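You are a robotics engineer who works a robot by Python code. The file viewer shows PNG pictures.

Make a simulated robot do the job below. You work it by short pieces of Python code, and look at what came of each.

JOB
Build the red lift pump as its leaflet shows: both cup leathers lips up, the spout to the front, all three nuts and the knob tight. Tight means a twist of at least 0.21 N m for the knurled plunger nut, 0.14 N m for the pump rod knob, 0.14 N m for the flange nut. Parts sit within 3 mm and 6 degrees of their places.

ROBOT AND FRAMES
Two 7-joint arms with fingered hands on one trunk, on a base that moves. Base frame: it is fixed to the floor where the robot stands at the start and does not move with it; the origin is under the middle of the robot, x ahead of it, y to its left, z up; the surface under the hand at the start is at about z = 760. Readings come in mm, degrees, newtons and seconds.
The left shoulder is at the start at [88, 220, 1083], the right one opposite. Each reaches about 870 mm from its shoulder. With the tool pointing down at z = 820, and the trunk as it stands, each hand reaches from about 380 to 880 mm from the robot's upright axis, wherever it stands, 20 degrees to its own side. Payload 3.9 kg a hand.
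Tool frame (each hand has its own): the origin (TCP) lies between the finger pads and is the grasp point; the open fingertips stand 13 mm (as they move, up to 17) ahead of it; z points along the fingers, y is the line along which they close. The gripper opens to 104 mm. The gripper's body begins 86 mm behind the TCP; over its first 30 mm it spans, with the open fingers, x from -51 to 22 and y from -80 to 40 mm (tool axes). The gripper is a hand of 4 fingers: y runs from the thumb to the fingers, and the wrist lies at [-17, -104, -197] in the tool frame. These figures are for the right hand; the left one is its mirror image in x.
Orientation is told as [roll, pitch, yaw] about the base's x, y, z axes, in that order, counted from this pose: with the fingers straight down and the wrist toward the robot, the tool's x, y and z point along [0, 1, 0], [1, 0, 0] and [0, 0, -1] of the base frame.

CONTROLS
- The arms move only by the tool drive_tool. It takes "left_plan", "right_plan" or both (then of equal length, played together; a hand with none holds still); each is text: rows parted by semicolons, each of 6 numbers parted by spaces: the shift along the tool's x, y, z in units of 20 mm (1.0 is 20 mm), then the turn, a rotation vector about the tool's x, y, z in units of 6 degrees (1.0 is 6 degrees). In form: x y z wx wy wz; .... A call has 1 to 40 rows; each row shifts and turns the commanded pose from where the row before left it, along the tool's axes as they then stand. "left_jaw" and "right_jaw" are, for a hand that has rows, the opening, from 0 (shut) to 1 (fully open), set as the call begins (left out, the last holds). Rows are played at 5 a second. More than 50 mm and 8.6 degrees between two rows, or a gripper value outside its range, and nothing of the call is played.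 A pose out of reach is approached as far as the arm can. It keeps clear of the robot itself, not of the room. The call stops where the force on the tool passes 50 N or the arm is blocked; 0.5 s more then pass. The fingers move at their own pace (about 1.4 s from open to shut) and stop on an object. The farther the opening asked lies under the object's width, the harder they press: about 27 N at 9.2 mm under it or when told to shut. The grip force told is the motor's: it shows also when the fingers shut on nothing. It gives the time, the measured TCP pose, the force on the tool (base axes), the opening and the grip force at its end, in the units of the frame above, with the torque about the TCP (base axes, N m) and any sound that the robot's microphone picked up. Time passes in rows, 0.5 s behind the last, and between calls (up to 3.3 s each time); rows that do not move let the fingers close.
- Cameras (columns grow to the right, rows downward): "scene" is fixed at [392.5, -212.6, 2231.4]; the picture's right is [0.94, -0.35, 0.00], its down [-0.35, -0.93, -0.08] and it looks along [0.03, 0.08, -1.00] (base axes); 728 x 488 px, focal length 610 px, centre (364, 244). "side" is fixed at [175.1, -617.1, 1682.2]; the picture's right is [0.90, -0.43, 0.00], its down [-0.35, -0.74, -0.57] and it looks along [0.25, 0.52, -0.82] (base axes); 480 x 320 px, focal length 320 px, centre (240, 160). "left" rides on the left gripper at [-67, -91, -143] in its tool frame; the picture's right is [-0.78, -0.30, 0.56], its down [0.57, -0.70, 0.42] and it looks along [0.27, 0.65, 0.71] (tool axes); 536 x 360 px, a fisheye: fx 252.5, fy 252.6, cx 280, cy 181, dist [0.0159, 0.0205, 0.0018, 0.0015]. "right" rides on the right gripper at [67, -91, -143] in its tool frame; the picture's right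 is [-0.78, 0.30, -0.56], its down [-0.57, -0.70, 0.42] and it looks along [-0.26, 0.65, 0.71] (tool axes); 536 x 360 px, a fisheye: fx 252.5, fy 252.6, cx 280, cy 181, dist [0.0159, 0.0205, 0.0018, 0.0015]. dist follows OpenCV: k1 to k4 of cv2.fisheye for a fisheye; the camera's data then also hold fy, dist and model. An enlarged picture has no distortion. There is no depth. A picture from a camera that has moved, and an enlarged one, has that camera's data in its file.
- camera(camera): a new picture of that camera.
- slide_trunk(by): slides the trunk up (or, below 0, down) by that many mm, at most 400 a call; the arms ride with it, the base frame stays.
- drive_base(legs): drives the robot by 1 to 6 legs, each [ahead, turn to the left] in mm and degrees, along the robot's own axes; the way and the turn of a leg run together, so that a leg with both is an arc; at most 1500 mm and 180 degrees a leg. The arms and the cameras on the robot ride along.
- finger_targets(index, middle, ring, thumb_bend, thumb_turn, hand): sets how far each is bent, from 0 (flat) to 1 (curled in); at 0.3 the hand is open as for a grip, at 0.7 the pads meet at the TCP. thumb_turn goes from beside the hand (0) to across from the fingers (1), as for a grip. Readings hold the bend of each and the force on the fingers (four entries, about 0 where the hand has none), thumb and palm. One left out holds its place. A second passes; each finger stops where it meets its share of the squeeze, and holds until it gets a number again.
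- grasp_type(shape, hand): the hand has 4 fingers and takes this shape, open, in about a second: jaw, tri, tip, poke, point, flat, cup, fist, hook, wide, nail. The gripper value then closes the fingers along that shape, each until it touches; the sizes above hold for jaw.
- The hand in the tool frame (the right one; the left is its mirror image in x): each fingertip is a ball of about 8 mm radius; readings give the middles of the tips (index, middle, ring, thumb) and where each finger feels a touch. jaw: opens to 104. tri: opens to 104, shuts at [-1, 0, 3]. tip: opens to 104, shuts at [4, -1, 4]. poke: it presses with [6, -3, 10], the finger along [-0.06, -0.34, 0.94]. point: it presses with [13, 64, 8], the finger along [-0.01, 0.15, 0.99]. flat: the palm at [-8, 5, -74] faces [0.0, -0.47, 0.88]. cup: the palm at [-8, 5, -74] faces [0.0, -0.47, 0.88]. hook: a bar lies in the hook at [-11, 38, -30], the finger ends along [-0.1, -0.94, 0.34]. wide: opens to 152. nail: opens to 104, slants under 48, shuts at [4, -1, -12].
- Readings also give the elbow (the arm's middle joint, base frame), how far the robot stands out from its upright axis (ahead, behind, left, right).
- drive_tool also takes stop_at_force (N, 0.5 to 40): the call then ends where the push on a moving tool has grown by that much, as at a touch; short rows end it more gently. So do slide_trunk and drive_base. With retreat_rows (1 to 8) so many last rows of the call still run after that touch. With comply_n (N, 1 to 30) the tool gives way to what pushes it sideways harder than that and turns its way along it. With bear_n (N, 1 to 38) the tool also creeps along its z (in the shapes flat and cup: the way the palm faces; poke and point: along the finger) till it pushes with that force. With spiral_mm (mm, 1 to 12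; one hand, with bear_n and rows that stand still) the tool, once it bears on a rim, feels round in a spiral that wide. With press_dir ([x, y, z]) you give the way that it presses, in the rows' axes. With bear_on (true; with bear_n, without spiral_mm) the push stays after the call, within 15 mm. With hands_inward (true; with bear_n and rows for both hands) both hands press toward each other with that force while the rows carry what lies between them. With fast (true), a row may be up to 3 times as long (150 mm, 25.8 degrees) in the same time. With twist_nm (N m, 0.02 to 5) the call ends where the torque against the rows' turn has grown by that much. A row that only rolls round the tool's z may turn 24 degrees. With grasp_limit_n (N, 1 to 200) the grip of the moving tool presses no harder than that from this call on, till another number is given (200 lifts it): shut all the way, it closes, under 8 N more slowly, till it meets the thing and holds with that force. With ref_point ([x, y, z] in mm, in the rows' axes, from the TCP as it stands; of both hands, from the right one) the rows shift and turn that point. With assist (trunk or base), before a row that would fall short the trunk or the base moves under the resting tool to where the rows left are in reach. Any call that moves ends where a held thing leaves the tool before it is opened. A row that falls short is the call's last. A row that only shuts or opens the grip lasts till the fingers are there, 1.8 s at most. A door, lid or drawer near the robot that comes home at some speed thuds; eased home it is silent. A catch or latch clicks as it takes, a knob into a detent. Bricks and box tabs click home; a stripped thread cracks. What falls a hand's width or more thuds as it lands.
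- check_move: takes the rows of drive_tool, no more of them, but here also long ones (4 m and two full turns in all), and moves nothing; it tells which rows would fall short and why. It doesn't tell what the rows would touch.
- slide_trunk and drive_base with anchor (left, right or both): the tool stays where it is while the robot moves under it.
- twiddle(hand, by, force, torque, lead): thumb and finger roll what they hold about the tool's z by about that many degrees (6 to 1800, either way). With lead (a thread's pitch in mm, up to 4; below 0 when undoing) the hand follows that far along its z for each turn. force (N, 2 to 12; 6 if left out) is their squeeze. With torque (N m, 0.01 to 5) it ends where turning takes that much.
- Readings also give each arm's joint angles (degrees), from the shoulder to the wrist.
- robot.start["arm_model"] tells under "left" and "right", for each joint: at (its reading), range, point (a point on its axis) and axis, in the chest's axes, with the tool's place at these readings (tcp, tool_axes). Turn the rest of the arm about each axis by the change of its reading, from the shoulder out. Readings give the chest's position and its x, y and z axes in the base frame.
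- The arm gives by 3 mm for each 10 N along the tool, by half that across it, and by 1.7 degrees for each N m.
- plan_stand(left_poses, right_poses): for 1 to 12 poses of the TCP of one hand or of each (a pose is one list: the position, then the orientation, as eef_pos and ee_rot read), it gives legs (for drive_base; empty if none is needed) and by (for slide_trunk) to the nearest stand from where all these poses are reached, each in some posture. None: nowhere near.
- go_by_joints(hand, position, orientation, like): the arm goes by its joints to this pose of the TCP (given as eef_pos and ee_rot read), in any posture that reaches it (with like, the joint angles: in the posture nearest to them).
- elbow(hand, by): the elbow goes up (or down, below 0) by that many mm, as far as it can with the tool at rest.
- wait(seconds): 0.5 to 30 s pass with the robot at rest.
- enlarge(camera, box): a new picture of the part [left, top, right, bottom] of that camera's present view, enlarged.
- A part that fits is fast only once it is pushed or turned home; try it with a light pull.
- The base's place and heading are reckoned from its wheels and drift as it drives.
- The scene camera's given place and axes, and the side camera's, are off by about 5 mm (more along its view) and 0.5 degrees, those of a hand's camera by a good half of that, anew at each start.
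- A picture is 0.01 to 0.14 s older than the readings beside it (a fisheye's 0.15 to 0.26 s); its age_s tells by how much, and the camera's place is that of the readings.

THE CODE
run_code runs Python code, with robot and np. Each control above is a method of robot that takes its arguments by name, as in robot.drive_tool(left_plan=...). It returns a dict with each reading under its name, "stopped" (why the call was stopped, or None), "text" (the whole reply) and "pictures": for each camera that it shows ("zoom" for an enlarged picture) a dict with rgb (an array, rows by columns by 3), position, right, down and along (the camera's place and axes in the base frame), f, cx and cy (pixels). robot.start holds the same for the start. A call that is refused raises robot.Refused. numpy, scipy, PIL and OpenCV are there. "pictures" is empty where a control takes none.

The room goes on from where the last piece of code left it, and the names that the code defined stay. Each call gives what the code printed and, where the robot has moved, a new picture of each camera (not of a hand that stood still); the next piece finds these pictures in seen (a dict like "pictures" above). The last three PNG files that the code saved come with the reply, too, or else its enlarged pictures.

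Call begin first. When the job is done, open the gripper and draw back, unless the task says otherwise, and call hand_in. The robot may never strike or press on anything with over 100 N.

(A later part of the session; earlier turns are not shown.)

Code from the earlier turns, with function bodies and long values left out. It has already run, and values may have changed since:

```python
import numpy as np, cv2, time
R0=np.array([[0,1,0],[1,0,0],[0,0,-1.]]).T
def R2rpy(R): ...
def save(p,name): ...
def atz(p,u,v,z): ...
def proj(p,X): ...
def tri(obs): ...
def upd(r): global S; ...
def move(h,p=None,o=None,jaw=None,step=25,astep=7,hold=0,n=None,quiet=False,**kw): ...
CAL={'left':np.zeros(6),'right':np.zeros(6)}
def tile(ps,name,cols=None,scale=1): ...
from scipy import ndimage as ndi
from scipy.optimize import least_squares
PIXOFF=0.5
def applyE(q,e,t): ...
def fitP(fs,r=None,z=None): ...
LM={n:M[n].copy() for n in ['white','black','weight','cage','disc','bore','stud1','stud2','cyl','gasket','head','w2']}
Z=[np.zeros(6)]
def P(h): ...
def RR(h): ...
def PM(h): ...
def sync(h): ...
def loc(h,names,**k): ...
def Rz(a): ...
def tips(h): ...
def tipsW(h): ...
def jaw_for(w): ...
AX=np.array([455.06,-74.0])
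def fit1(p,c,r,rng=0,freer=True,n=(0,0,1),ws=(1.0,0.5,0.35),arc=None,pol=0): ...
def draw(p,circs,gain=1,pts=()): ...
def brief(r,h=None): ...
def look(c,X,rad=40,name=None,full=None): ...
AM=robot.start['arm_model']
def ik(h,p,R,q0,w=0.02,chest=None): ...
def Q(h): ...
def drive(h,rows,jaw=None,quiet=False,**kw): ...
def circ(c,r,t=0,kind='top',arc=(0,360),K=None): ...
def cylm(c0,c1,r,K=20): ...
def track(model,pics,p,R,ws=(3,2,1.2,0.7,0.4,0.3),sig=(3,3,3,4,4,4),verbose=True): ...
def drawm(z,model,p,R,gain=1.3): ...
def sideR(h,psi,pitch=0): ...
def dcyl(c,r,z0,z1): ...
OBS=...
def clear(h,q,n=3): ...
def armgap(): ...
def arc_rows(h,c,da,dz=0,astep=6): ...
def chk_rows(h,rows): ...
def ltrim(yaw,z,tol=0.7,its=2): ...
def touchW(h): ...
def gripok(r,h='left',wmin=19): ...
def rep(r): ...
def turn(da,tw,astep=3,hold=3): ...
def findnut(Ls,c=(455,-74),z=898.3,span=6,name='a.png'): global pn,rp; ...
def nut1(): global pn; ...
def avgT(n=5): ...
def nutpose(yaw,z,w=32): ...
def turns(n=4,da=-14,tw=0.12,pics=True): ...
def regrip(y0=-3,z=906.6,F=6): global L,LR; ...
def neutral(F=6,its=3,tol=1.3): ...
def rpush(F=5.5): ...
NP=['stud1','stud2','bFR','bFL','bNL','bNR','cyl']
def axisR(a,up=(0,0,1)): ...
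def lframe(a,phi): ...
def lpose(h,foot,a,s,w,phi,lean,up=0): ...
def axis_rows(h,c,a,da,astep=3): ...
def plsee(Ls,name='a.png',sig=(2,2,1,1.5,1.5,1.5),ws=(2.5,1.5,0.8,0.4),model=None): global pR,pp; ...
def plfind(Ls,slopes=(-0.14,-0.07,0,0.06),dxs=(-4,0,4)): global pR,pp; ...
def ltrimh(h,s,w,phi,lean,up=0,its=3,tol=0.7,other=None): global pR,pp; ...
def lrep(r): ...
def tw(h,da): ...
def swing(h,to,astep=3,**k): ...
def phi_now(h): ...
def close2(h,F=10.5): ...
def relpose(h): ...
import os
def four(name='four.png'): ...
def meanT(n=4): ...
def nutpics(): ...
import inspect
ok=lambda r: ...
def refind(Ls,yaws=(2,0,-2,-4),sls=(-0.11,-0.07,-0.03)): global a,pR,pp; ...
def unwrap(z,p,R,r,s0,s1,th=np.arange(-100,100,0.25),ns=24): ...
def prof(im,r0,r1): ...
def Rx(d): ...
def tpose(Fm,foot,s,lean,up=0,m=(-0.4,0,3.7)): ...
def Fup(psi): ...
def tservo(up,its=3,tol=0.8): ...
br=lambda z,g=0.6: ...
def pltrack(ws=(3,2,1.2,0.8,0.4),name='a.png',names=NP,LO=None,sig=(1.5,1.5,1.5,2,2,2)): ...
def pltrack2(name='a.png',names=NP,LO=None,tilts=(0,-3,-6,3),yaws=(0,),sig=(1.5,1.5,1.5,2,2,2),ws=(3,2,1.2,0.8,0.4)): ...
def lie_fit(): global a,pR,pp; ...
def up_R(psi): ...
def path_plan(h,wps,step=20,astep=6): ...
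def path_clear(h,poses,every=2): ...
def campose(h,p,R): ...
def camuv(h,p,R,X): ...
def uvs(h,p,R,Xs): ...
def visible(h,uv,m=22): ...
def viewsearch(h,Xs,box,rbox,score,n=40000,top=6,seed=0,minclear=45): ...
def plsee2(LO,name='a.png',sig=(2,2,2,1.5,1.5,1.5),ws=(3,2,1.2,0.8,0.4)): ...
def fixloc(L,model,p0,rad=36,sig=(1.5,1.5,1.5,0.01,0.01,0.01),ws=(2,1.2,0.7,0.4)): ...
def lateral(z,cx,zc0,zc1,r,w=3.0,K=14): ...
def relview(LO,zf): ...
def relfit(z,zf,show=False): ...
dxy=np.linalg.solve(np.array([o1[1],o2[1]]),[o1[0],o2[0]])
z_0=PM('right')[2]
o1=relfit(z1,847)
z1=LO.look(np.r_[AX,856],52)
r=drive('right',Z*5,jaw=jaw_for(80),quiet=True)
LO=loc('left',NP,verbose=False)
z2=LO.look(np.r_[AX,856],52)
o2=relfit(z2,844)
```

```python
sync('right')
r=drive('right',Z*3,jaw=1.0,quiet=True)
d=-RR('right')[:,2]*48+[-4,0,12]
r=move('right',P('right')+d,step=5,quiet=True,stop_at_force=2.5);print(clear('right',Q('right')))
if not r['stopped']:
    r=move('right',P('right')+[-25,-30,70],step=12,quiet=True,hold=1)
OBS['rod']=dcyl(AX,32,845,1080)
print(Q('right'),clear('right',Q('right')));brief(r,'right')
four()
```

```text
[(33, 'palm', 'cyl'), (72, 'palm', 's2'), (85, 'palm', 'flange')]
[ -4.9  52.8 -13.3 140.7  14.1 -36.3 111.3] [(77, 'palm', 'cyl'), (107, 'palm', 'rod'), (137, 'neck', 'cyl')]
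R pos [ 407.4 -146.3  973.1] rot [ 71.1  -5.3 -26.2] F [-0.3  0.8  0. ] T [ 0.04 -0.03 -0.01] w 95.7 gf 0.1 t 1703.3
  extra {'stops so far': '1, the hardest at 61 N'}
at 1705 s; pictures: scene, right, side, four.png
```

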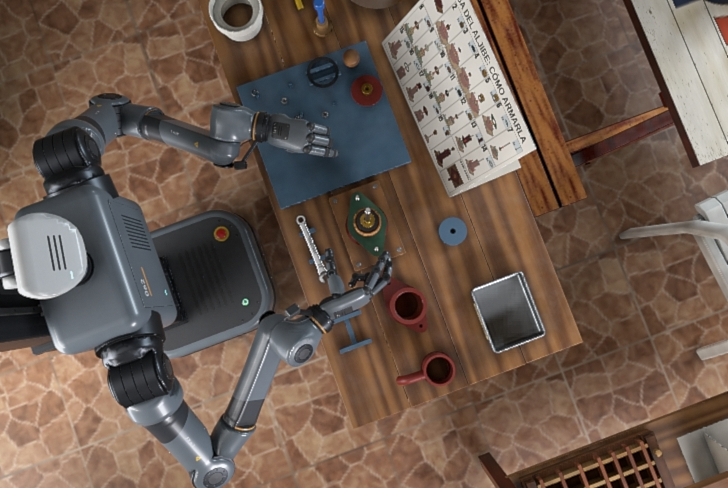

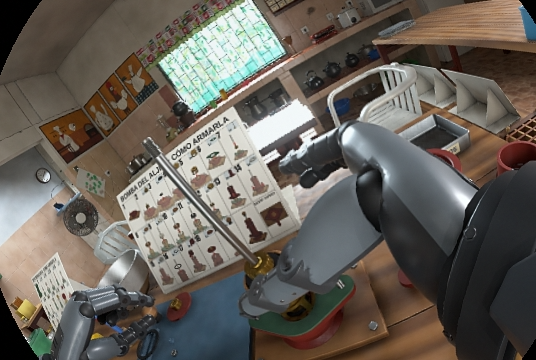

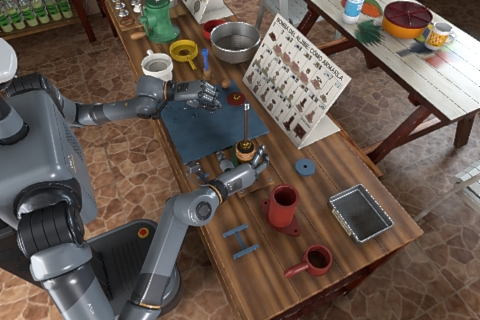

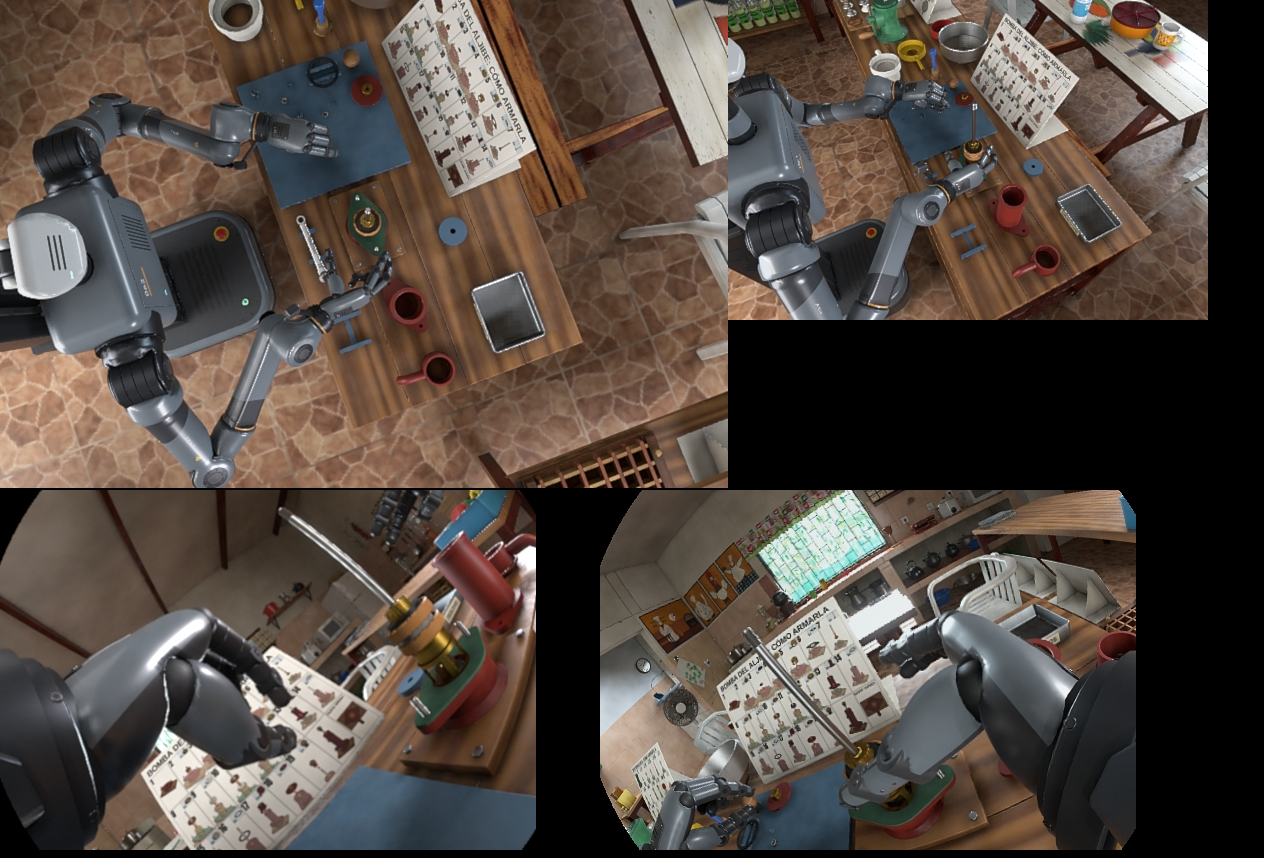

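```python
def sR(psi,pitch): return Fup(psi)@Rx(-pitch)@R0
print(R2rpy(sR(62,18)),R2rpy(sideR('right',62,18)))
CY=np.array([474.3,-283.4])
OBS['spout']=dcyl((430,-450),22,760,812)
q0=np.array([5,35,-28,125,0,-35,100.])
for psi in(60,70,80):
  for pitch in(0,8):
    R=sR(psi,pitch);R2=sR(psi-15,pitch);print('psi',psi,'pitch',pitch)
    for nm,p,Rr in(('pre',np.r_[CY,868]-R[:,2]*85,R),('pick',np.r_[CY,868]+R[:,2]*10,R),('top',np.r_[AX,1200]+R2[:,2]*10,R2),('set',np.r_[AX,921]+R2[:,2]*10,R2)):
        q,e=ik('right',p,Rr,q0);c=[x for x in clear('right',q,8) if not(x[2]=='cyl' and nm!='pre') and not(x[2]=='rod' and nm in('top','set'))][:2];print('   ',nm,np.round(q),round(e,1),c)
print(np.array(AM['right']['range']).tolist())
```

```text
[ 72.   0. -28.] [ 72.   0. -28.]
psi 60 pitch 0
    pre [-18.  60.  -8. 105.  19.  19. 124.] 0.0 [(6, 'palm', 'spout'), (30, 'palm', 'head')]
    pick [ -6.  50. -15. 107.  20.   6. 115.] 0.0 [(36, 'palm', 'head'), (36, 'wrist', 'table')]
    top [ 39.  15. -21. 130. -10. -77. 121.] 0.0 [(95, 'upper', 'table'), (111, 'fore', 'table')]
    set [-10. -10. -24. 117. -31. -22. 106.] 0.0 [(40, 'palm', 's2'), (44, 'palm', 'pump')]
psi 60 pitch 8
    pre [-20.  67.  -5. 109.  20.  12. 125.] 0.0 [(30, 'palm', 'spout'), (47, 'palm', 'head')]
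    pick [ -6.  55. -15. 110.  22.  -1. 114.] 0.0 [(42, 'palm', 'head'), (50, 'palm', 'spout')]
    top [ 45.  20. -21. 130.  -3. -87. 119.] 0.0 [(105, 'upper', 'table'), (121, 'fore', 'table')]
    set [ -4.   4. -28. 120. -33. -37. 117.] 0.0 [(51, 'palm', 's2'), (53, 'palm', 'pump')]
psi 70 pitch 0
    pre [ -7.  69. -20.  93.  17.  34. 133.] 0.0 [(5, 'palm', 'spout'), (11, 'palm', 'head')]
    pick [  1.  17.  19. 107.  86. -50.  30.] 0.0 [(29, 'palm', 'head'), (36, 'wrist', 'table')]
    top [ 38.  24. -17. 132.   6. -70. 120.] 0.0 [(105, 'upper', 'table'), (121, 'fore', 'table')]
    set [ -5.   6. -24. 120. -13. -24. 106.] 0.0 [(36, 'palm', 's2'), (44, 'palm', 'pump')]
psi 70 pitch 8
    pre [  1.  23.  30. 106.  88. -62.  30.] 0.0 [(30, 'palm', 'spout'), (33, 'palm', 'head')]
    pick [ -1.  25.  13. 110.  81. -46.  36.] 0.0 [(36, 'palm', 'head'), (46, 'palm', 'spout')]
    top [ 43.  28. -17. 131.  13. -78. 118.] 0.0 [(117, 'upper', 'table'), (133, 'fore', 'table')]
    set [ -1.  14. -26. 123. -13. -34. 109.] 0.0 [(47, 'palm', 's2'), (53, 'palm', 'pump')]
psi 80 pitch 0
    pre [ 12.  21.  37.  88.  95. -77.  21.] 0.0 [(5, 'palm', 'head'), (5, 'palm', 'spout')]
    pick [  8.  16.  24.  99.  91. -65.  25.] 0.0 [(22, 'neck', 'spout'), (24, 'wrist', 'spout')]
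    top [ 36.  32. -13. 132.  23. -61. 118.] 0.0 [(122, 'upper', 'table'), (138, 'fore', 'table')]
    set [ -0.  22. -25. 120.   4. -20. 106.] 0.0 [(34, 'palm', 's2'), (44, 'palm', 'pump')]
psi 80 pitch 8
    pre [ 11.  25.  33.  93.  92. -76.  23.] 0.0 [(30, 'palm', 'head'), (30, 'palm', 'spout')]
    pick [  7.  21.  20. 102.  87. -63.  27.] 0.0 [(33, 'palm', 'head'), (35, 'neck', 'spout')]
    top [ 41.  36. -13. 131.  30. -69. 116.] 0.0 [(135, 'upper', 'table'), (151, 'fore', 'table')]
    set [  3.  27. -26. 123.   5. -29. 106.] 0.0 [(45, 'palm', 's2'), (53, 'palm', 'pump')]
[[-66.0, 170.0], [-23.0, 147.0], [-147.0, 147.0], [2.0, 144.0], [-164.0, 164.0], [-115.0, 115.0], [-172.0, 172.0]]
at 1705 s; pictures: none, as the robot has not moved
```

```python
R=sR(70,8);pre=np.r_[CY,872]-R[:,2]*85
wps=[(np.array([395,-200,990.]),RR('right')),(np.array([430,-350,985.]),R),(pre+[0,0,20],R)]
rows,poses=path_plan('right',wps,step=20,astep=5);path_clear('right',poses,3);c=chk_rows('right',rows);print(c[:200])
if c.startswith('every'):
    r=drive('right',rows+Z,quiet=True);print(Q('right'),clear('right',Q('right')));brief(r,'right')
    upd(robot.grasp_type(shape='jaw',hand='right'));print(tips('right'))
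four()
```

```text
0 [ -8.  56.  -9. 142.  18. -34. 111.] 0.0 [(80, 'palm', 'cyl'), (124, 'palm', 'rod')]
3 [-19.  67.   5. 140.  30. -21. 112.] 0.0 [(87, 'palm', 'cyl'), (144, 'neck', 'cyl')]
6 [-29.  81.  12. 130.  42.  -1. 113.] 0.0 [(87, 'palm', 'cyl'), (139, 'neck', 'cyl')]
9 [-36.  94.  12. 117.  44.  20. 121.] 0.0 [(107, 'palm', 'cyl'), (138, 'palm', 'spout')]
12 [-21.  95.  -7. 110.  45.  27. 121.] 0.0 [(102, 'palm', 'spout'), (105, 'palm', 'cyl')]
15 [ -8.  88. -23. 104.  39.  29. 121.] 0.0 [(53, 'palm', 'spout'), (56, 'palm', 'head')]
every row is in reach
right fingertips at the last pose, as now bent (base frame): [[502.0, -377.0, 916.0], [503.0, -380.0, 893.0], [420.0, -414.0, 882.0], [390.0, -340.0, 904.0]]
[ -4.5  92.7 -28.6 104.8  47.   31.  115.5] [(55, 'palm', 'spout'), (58, 'palm', 'head'), (76, 'neck', 'spout')]
R pos [ 445.3 -363.6  904.1] rot [ 81.9   0.  -19.9] F [0.8 0.4 0.4] T [0.02 0.03 0.01] w 95.7 gf 0.0 t 1710.5
  extra {'stops so far': '1, the hardest at 61 N'}
[[ 12.   58.1   3.4]
 [-11.2  59.6   4. ]
 [-34.1  54.7   0.5]
 [ -0.1 -60.4   0.3]]
at 1713 s; pictures: scene, right, side, four.png
```

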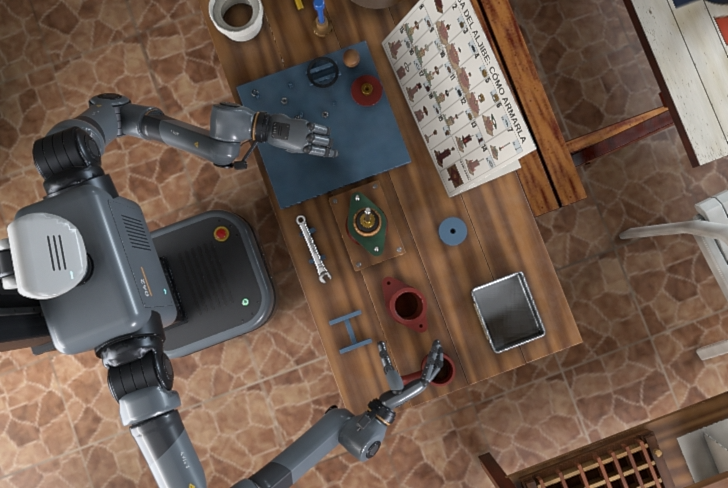

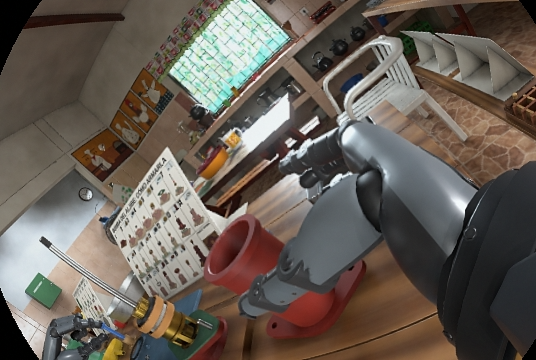

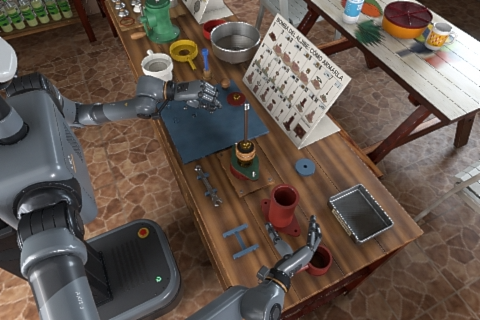

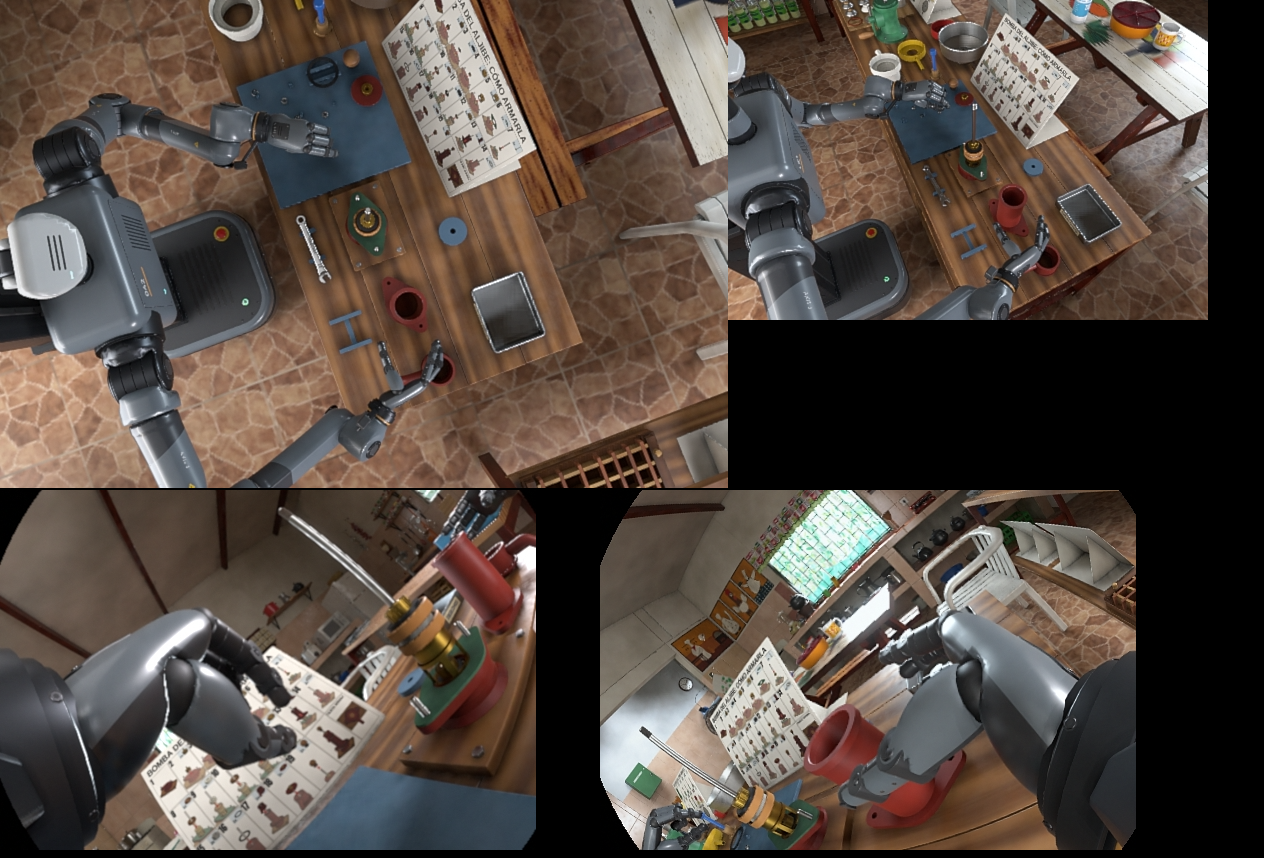

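```python
Lr=loc('right',['cyl','stud1','stud2','bNR','bFR','bNL']);Ll=loc('left',NP)
zr=Lr.look(np.r_[CY,885],55);zr2=Lr.look(np.r_[CY,775],85);zl=Ll.look(np.r_[CY,828],95);zs_=look('scene',np.r_[CY,800],95);zd=look('side',np.r_[CY,820],95)
tile([draw(br(z,0.7),[],1) for z in(zr,zr2,zl,zs_,zd)],'a.png',3,1.0)
```

```text
loc right [ 445.74 -361.9   905.31] [ 82.02  -0.05 -19.89] corr [-0.89  0.64  0.54] {'stud2': (0.09, 0.6)}
loc left [433.23  96.49 923.95] [ 15.21 -47.94 -42.33] corr [-0.82  0.45 -0.65] {'stud1': (0.11, 0.9), 'stud2': (0.1, 0.6), 'bNL': (0.1, 0.6)}
at 1724 s; pictures: scene, side
```

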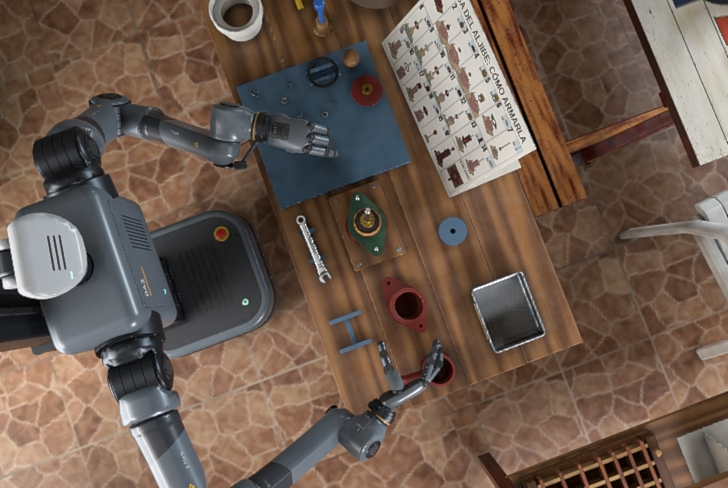

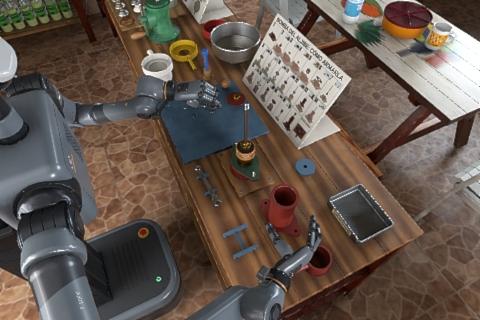

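```python
print([None if z is None else np.asarray(z['rgb']).shape for z in(zr,zr2,zl,zs_,zd)],os.getcwd())
tile([draw(br(z,0.7),[],1) for z in(zr,zr2,zl)],'a.png',3,0.9)
tile([draw(br(z,0.7),[],1) for z in(zs_,zd)],'b.png',2,1.0)
```

```text
[(536, 536, 3), (536, 536, 3), (536, 536, 3), (488, 728, 3), (320, 480, 3)] /workdir/runs/start0
at 1724 s; pictures: a.png, b.png
```

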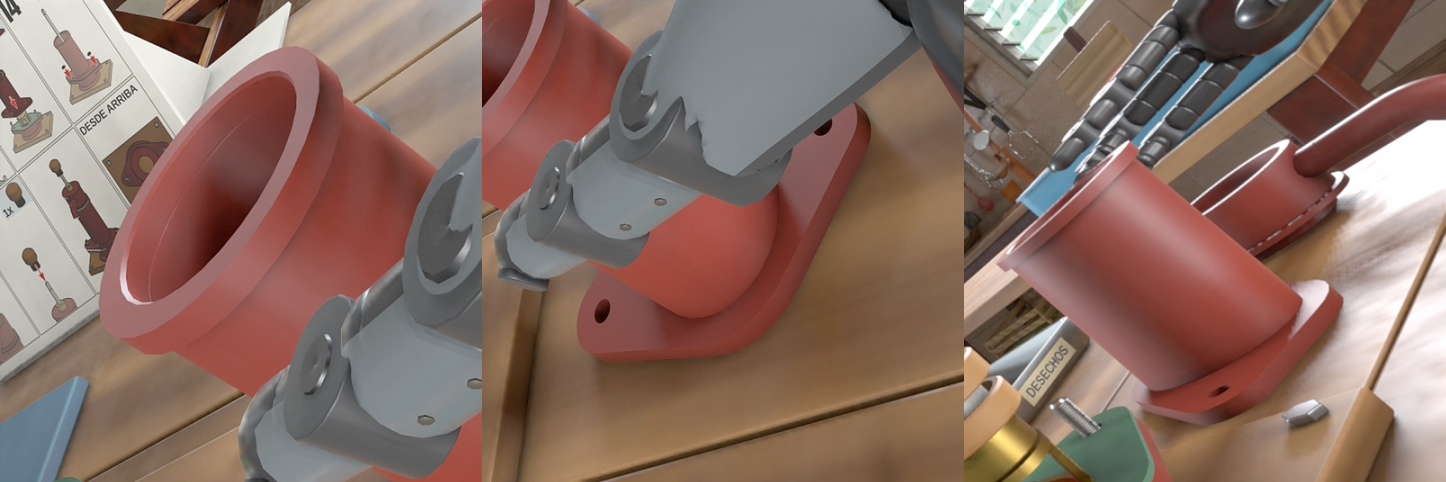

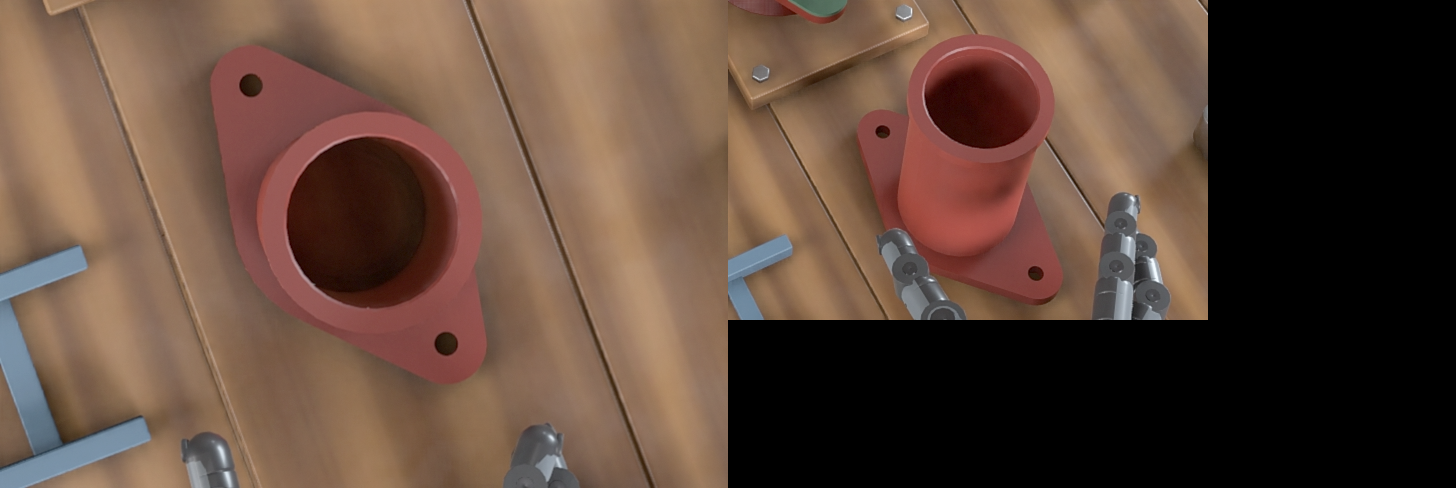

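```python
print({k:v for k,v in CAL.items()})
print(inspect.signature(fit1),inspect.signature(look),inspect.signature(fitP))
s=0.9
h1=tri([(zr2,(602-482)/s,311/s),(zl,(1219-964)/s,391/s),(zs_,251,85),(zd,882-728,131)]);print(h1)
h2=tri([(zr2,(823-482)/s,126/s),(zs_,446,343),(zd,1035-728,273)]);print(h2)
print(tri([(zr2,(602-482)/s,311/s),(zl,(1219-964)/s,391/s)]))
for z,nm in((zr,'r'),(zl,'l'),(zs_,'sc'),(zd,'sd')):
    f=fit1(z,np.r_[CY,898.1],39.9,rng=4,freer=False,ws=(1,0.6,0.4));print(nm,None if not f else (f['c'],f['inl']))
```

```text
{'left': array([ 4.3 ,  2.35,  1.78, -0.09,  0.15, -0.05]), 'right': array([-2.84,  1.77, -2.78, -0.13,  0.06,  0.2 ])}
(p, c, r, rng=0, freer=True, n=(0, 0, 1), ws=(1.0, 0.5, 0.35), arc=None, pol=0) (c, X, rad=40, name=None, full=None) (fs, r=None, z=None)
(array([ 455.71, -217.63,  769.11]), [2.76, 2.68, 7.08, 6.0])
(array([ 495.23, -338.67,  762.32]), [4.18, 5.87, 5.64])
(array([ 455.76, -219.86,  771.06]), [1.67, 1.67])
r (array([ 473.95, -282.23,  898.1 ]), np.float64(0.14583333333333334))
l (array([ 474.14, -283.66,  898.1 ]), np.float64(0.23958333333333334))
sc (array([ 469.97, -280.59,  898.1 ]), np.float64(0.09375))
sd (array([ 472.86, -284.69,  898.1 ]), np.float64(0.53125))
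at 1724 s; pictures: none, as the robot has not moved
```

```python
def blob(z,uv,rad=22,dark=True):
    im=np.asarray(z['rgb']).astype(float);u,v=int(uv[0]),int(uv[1]);g=im[v-rad:v+rad+1,u-rad:u+rad+1,0]
    yy,xx=np.mgrid[-rad:rad+1,-rad:rad+1];ring=(np.hypot(xx,yy)>rad-4)&(np.hypot(xx,yy)<=rad);th=(np.median(g[ring])+np.percentile(g[np.hypot(xx,yy)<rad*0.35],70))/2
    m=ndi.binary_fill_holes(g<th);lab,_=ndi.label(m);m=lab==lab[rad,rad];return np.array([u+xx[m].mean(),v+yy[m].mean()])+PIXOFF,np.sqrt(m.sum()/np.pi)
ha,ra=blob(zs_,(251,85));hb,rb=blob(zs_,(446,343));A=atz(zs_,*ha,770);B=atz(zs_,*hb,770);print(A,B,np.linalg.norm(A-B),ra,rb,np.degrees(np.arctan2(*(A-B)[1::-1])))
zp=look('scene',np.r_[AX,830],100)
pts={}
for n in('stud1','stud2','bNL','bNR','bFL','bFR'):
    c=LM[n];z=look('scene',c[:3],16);pts[n]=z
tile([draw(br(z,0.8),[(LM[n][:3],LM[n][3])],1) for n,z in pts.items()],'a.png',3,0.6)
save(br(zp,0.8),'b.png')
print({n:LM[n] for n in pts})
```

```text
[ 456.22 -210.73  770.  ] [ 492.5  -332.87  770.  ] 127.41092590236657 11.65840132267193 11.901592303208293 106.543876400613
{'stud1': array([455.2 , -10.1 , 836.79,   2.97]), 'stud2': array([ 454.97, -137.89,  836.74,    2.95]), 'bNL': array([403.25,   7.81, 779.81,   4.9 ,  30.  ]), 'bNR': array([ 403.17, -155.97,  779.15,    4.9 ,   30.  ]), 'bFL': array([507.52,   8.13, 779.28,   4.9 ,  30.  ]), 'bFR': array([ 507.15, -156.08,  779.17,    4.9 ,   30.  ])}
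at 1729 s; pictures: a.png, b.png
```

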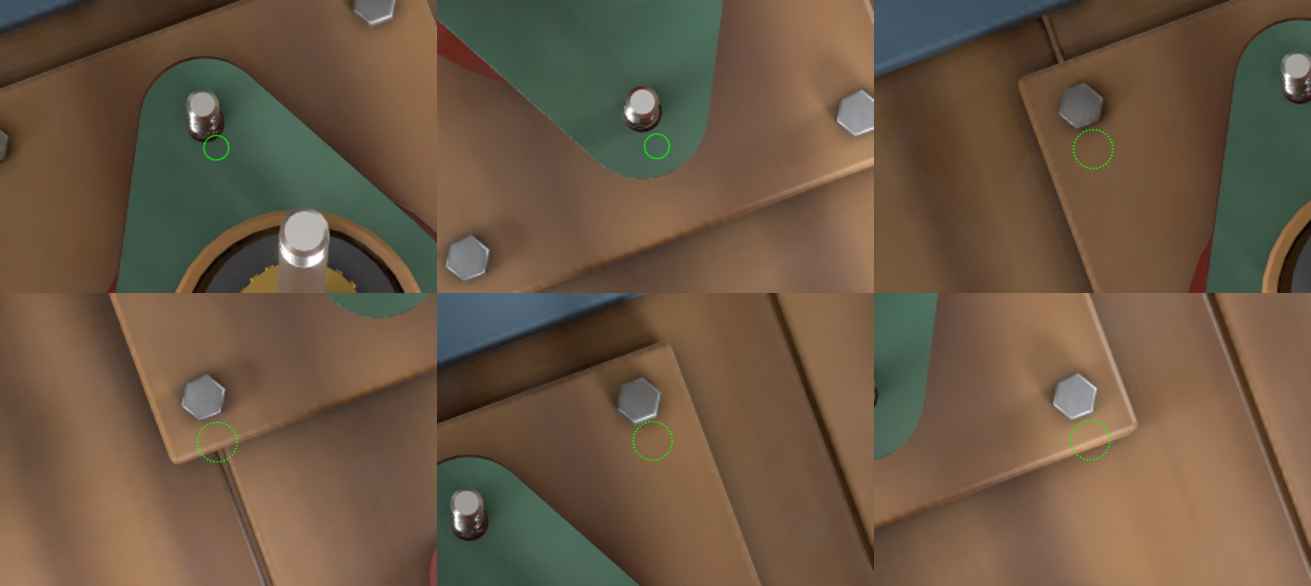

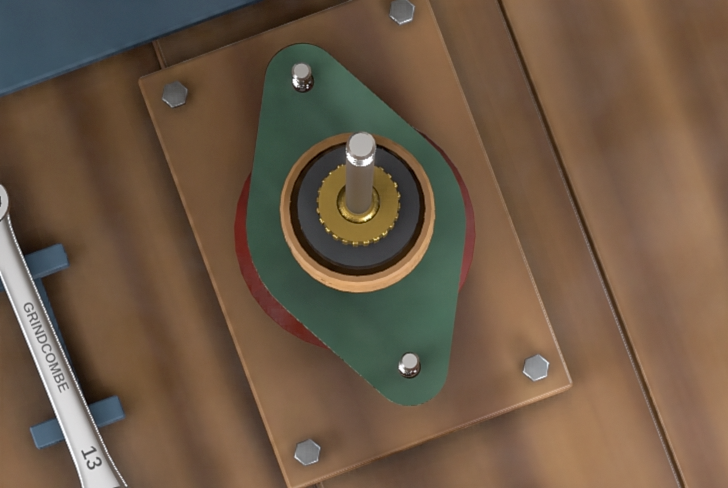

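```python
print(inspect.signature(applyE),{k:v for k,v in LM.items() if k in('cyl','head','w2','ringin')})
def bright_c(z,uv,rad=9):
    im=np.asarray(z['rgb']).astype(float);u,v=int(round(uv[0])),int(round(uv[1]));g=im[v-30:v+31,u-30:u+31,2];yy,xx=np.mgrid[-30:31,-30:31]
    return g,xx,yy
OBSV=[]
guess={'stud1':(202,105),'stud2':(642-437,103),'bNL':(1081-874,105),'bNR':(203,396-293),'bFL':(639-437,399-293),'bFR':(1074-874,396-293)}
ims=[]
for n,z in pts.items():
    c=LM[n];g=atz(z,guess[n][0]/0.6,guess[n][1]/0.6,c[2])
    if n.startswith('b'): m=[circ((0,0,0),(5.0,c[4]),kind='top')] if False else [circ((0,0,0),5.1,kind='top')]
    else: m=[circ((0,0,0),3.0,kind='top')]
    f=fit1(z,g,c[3] if n.startswith('s') else (c[3],c[4]),rng=0.8,freer=False,ws=(0.6,0.4,0.3)) if n.startswith('s') else None
    if f is None:
        im=np.asarray(z['rgb']).astype(float);u,v=[int(x) for x in proj(z,g)];sub=im[v-50:v+51,u-50:u+51];m=(sub[...,2]>0.85*sub[...,0]);lab,_=ndi.label(m);m=ndi.binary_fill_holes(lab==lab[50,50]);yy,xx=np.nonzero(m);uv=np.array([u-50+xx.mean(),v-50+yy.mean()])+PIXOFF;Xw=c[:3]-[0,0,1.5]
    else: uv=proj(z,f['c']);Xw=c[:3]
    OBSV.append((z,uv,Xw));print(n,atz(z,*uv,Xw[2])-Xw)
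for n,rr in(('cyl',39.9),('head',36.0)):
    c=LM[n];z=look('scene',c[:3],55);f=fit1(z,c[:3]+[0,10,0],c[3],rng=4,freer=False,ws=(0.8,0.5,0.4));print(n,f['c']-c[:3],f['inl'])
    if f['inl']>0.4: OBSV.append((z,proj(z,f['c']),c[:3]))
tS=np.array(OBSV[0][0]['position'],float)
def resS(e): return np.r_[np.concatenate([(atz(applyE(z,e,tS),*uv,X[2])-X)[:2]/0.4 for z,uv,X in OBSV]),e[:3]/[5,5,10],e[3:]/0.5]
sol=least_squares(resS,np.zeros(6));ES=sol.x;print(ES,sol.fun[:-6]*0.4)
def slook(X,rad):
    z=look('scene',np.array(X,float)+[0,9,0],rad);return applyE(z,ES,tS)
zs2=applyE(zs_,ES,tS)
for zf in(768,770,772):
    A=atz(zs2,*ha,zf);B=atz(zs2,*hb,zf);print(A,B,(A+B)/2,np.linalg.norm(A-B),np.degrees(np.arctan2(*(A-B)[1::-1])))
save(draw(br(zs2,0.8),[(np.r_[CY,898.1],39.9),(np.r_[CY,898.1],32)],1),'a.png')
```

```text
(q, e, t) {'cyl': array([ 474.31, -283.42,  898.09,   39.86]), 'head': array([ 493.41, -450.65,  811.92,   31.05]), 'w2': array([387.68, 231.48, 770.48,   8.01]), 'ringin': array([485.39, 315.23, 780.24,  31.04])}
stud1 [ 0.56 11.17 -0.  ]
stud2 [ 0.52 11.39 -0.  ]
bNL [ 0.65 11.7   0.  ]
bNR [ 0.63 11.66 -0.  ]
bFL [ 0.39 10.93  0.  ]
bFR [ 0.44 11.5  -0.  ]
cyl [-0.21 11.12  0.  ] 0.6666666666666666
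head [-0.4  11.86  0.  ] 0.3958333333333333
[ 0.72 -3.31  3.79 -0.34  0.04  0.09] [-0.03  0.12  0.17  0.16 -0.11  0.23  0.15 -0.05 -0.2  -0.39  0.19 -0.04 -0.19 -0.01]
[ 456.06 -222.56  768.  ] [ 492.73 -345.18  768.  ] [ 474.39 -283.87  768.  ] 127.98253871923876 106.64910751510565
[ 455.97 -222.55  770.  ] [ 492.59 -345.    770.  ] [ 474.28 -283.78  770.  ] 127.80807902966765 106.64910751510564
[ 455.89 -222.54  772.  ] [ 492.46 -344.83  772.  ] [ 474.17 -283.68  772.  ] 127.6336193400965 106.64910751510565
at 1733 s; pictures: a.png
```

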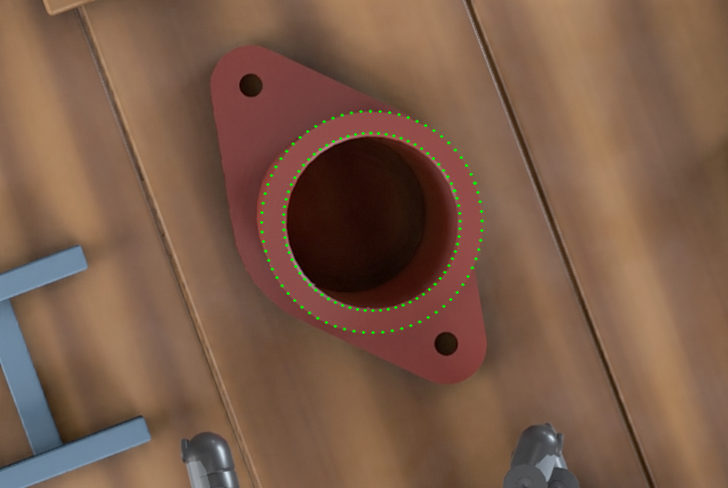

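```python
def cylmodel(H=138.1,tf=10,tl=6,rb=36,re=16,rm=47):
    al=np.degrees(np.arccos((rm-re)/64.))
    m=[circ((0,0,H),39.9,t=tl,kind='outer'),circ((0,0,H),39.9,kind='near'),circ((0,0,H),31.9,kind='top'),cylm((0,0,tf+6),(0,0,H-tl-6),rb),circ((0,0,tf),rb,kind='near')]
    for s in(1,-1):
        m+=[circ((0,64*s,tf),4.65,kind='top'),circ((0,64*s,tf),re,t=tf,kind='outer',arc=(90*s-al,90*s+al),K=24),circ((0,64*s,tf),re,kind='near',arc=(90*s-al,90*s+al),K=24)]
        m+=[circ((0,0,tf),rm,t=tf,kind='outer',arc=(90-90*s-(90-al),90-90*s+(90-al)),K=20),circ((0,0,tf),rm,kind='near',arc=(90-90*s-(90-al),90-90*s+(90-al)),K=20)]
    return m
cp=np.array([474.3,-283.7,760.0]);cR=Rz(16.65)
CYL=cylmodel()
zz=[zr,zr2,zl,zs2]
out=[]
for z in zz:
    q,Rq=track(CYL,[z],cp,cR,sig=(1.5,1.5,1.5,0.01,0.01,0.01),ws=(2.5,1.5,0.8,0.4),verbose=False);print(q-cp,LASTINL);out.append(drawm(br(z,0.7),CYL,q,Rq))
tile(out,'a.png',2,1.1)
zp=slook(np.r_[AX,950],70)
for c,rr in((np.r_[AX,893.7],30.4),(np.r_[AX,1078.5],3.9),(np.r_[AX,897.5],25)):
    f=fit1(zp,c,rr,rng=2.5,freer=True,ws=(0.8,0.5,0.4));print(f['c'],f['r'],f['inl'])
```

```text
[0.43 1.68 1.94] 54
[ 0.31  1.81 -0.02] 55
[-1.97  3.31  0.54] 150
[ 0.13 -0.13 -0.89] 163
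[454.24 -76.64 893.7 ] 29.78817613935921 0.4479166666666667
[ 454.6   -76.51 1078.5 ] 3.986850344873046 0.8541666666666666
[455.23 -75.92 897.5 ] 24.81134408617575 0.34375
at 1735 s; pictures: a.png
```

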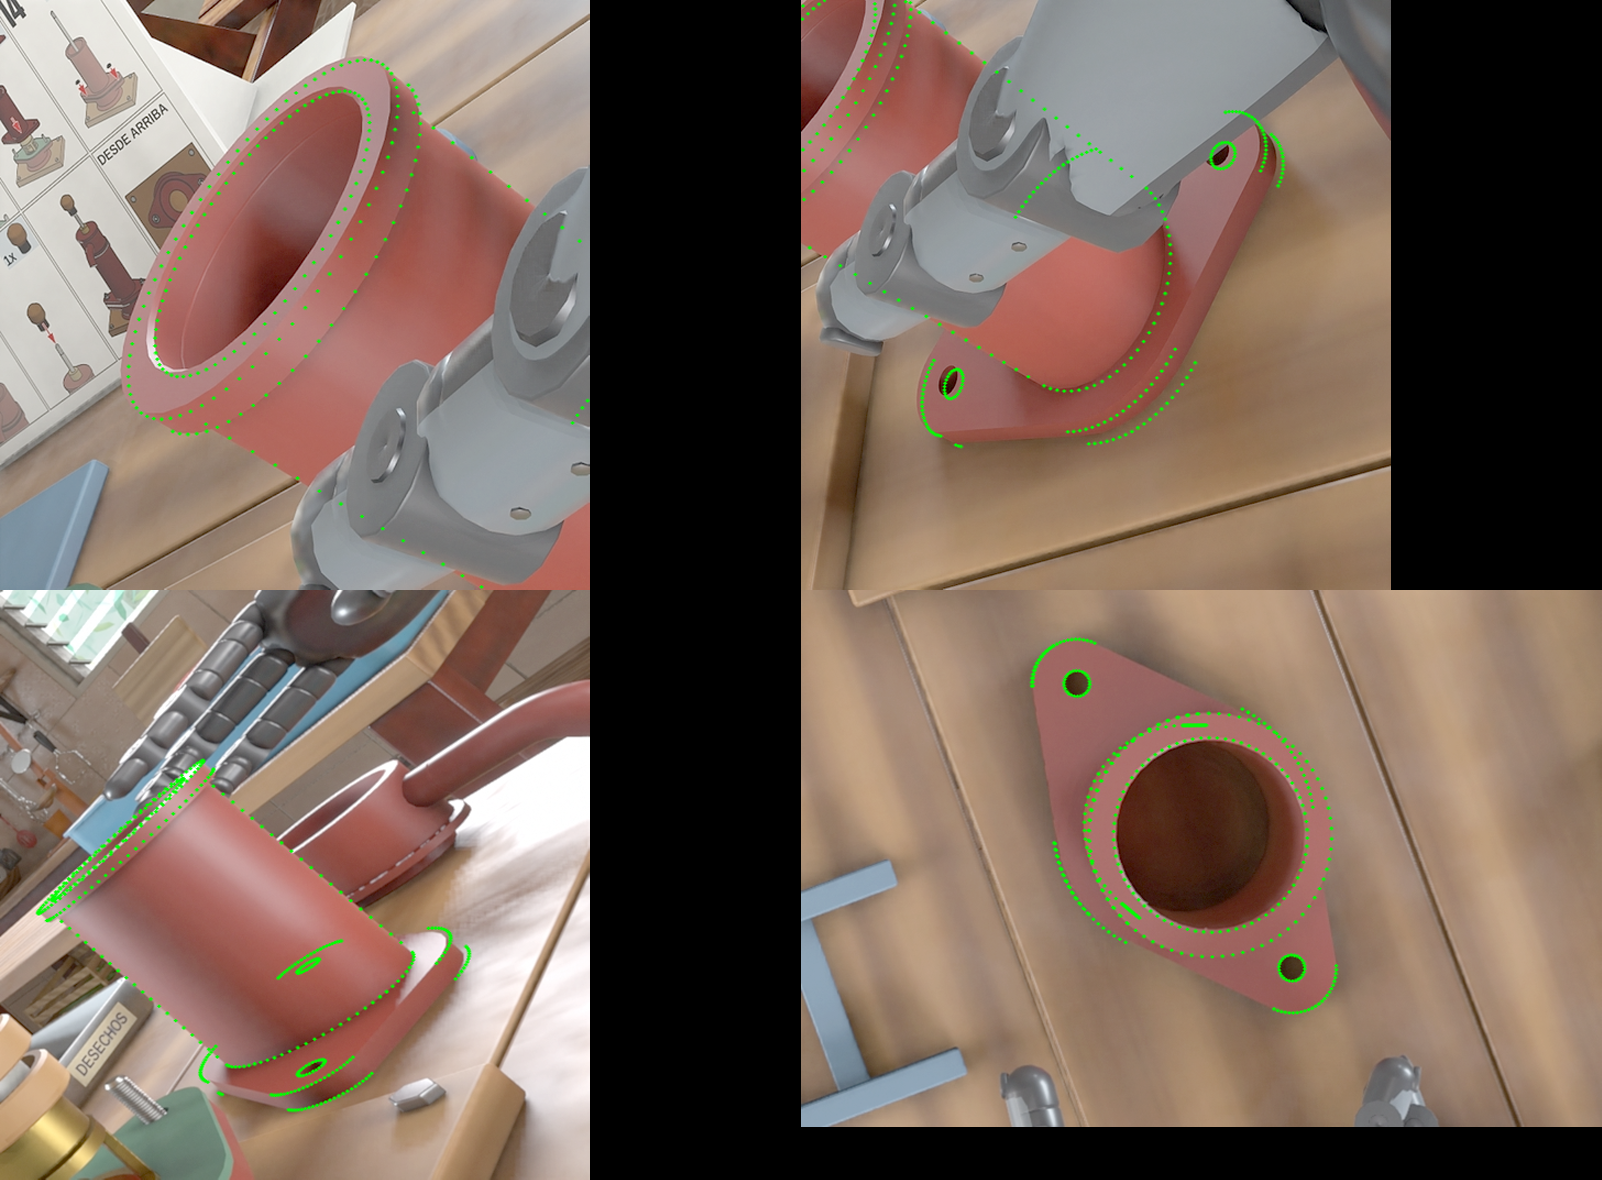

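```python
CYL=cylmodel(H=137,tf=10,rm=45.8);cp=np.array([474.3,-283.7,761.0]);cR=Rz(16.65)
PLXY=np.array([454.6,-76.5])
R=sR(72,3)
def cgrip(c,R,depth,z): 
    f=R[:,2].copy();f[2]=0;f/=np.linalg.norm(f);return np.r_[c[:2],z]+f*depth-R@np.array([0,-0.5,3.5])
p=cgrip(cp,R,4.5,869.5);sync('right')
wps=[(p-R[:,2]*30+[0,0,22],R)]
rows,poses=path_plan('right',wps,step=6,astep=2);path_clear('right',poses,4);c=chk_rows('right',rows);print(c[:60])
r=drive('right',rows+Z,quiet=True,stop_at_force=4);print(Q('right'),clear('right',Q('right'),4))
if not r['stopped']:
    r=move('right',p,R,step=4,hold=1,quiet=True,stop_at_force=3);print(Q('right'),clear('right',Q('right'),4))
X=loc('right',['stud1','stud2','bNR','bFR','bNL']);zr=X.look(cp+[0,0,120],62)
q,Rq=track(CYL[:4],[zr],cp,cR,sig=(2,2,2,0.01,0.01,0.01),ws=(3,2,1.2,0.7,0.4));print('in hand',X.R.T@(np.r_[q[:2],869.5+q[2]-cp[2]]-X.p))
zs2=slook(np.r_[CY,870],85)
tile([drawm(br(zr,0.7),CYL,q,Rq),draw(br(zs2,0.8),[],1,pts=tipsW('right'))],'a.png',2,1.0)
```

```text
0 [ -3.  91. -29. 105.  46.  31. 116.] 0.0 [(52, 'palm', 'spout'), (54, 'palm', 'head')]
4 [  0.  87. -32. 105.  45.  29. 115.] 0.0 [(44, 'palm', 'spout'), (46, 'palm', 'head')]
8 [  4.  83. -34. 104.  44.  27. 115.] 0.0 [(39, 'palm', 'head'), (40, 'palm', 'spout')]
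9 [  4.  82. -34. 104.  44.  27. 115.] 0.0 [(38, 'palm', 'head'), (39, 'palm', 'spout')]
every row is in reach
right fingertips at the last pose, as 
[  4.6  82.3 -34.3 104.2  43.8  27.1 114.9] [(41, 'palm', 'head'), (42, 'palm', 'cyl'), (42, 'palm', 'spout'), (52, 'neck', 'spout')]
[  6.3  75.4 -35.2 103.6  43.1  22.7 110.5] [(13, 'palm', 'cyl'), (29, 'palm', 'head'), (37, 'palm', 'spout'), (44, 'neck', 'spout')]
loc right [ 475.65 -280.97  869.09] [ 86.96   0.15 -18.22] corr [ 0.16 -0.42 -0.62] {'stud2': (0.09, 0.5)}
  track [ 474.73 -281.82  762.89] rot [-0.    0.   16.65] inl 144/219
in hand [ 2.23 -0.62 -1.21]
at 1746 s; pictures: scene, right, side, a.png
```

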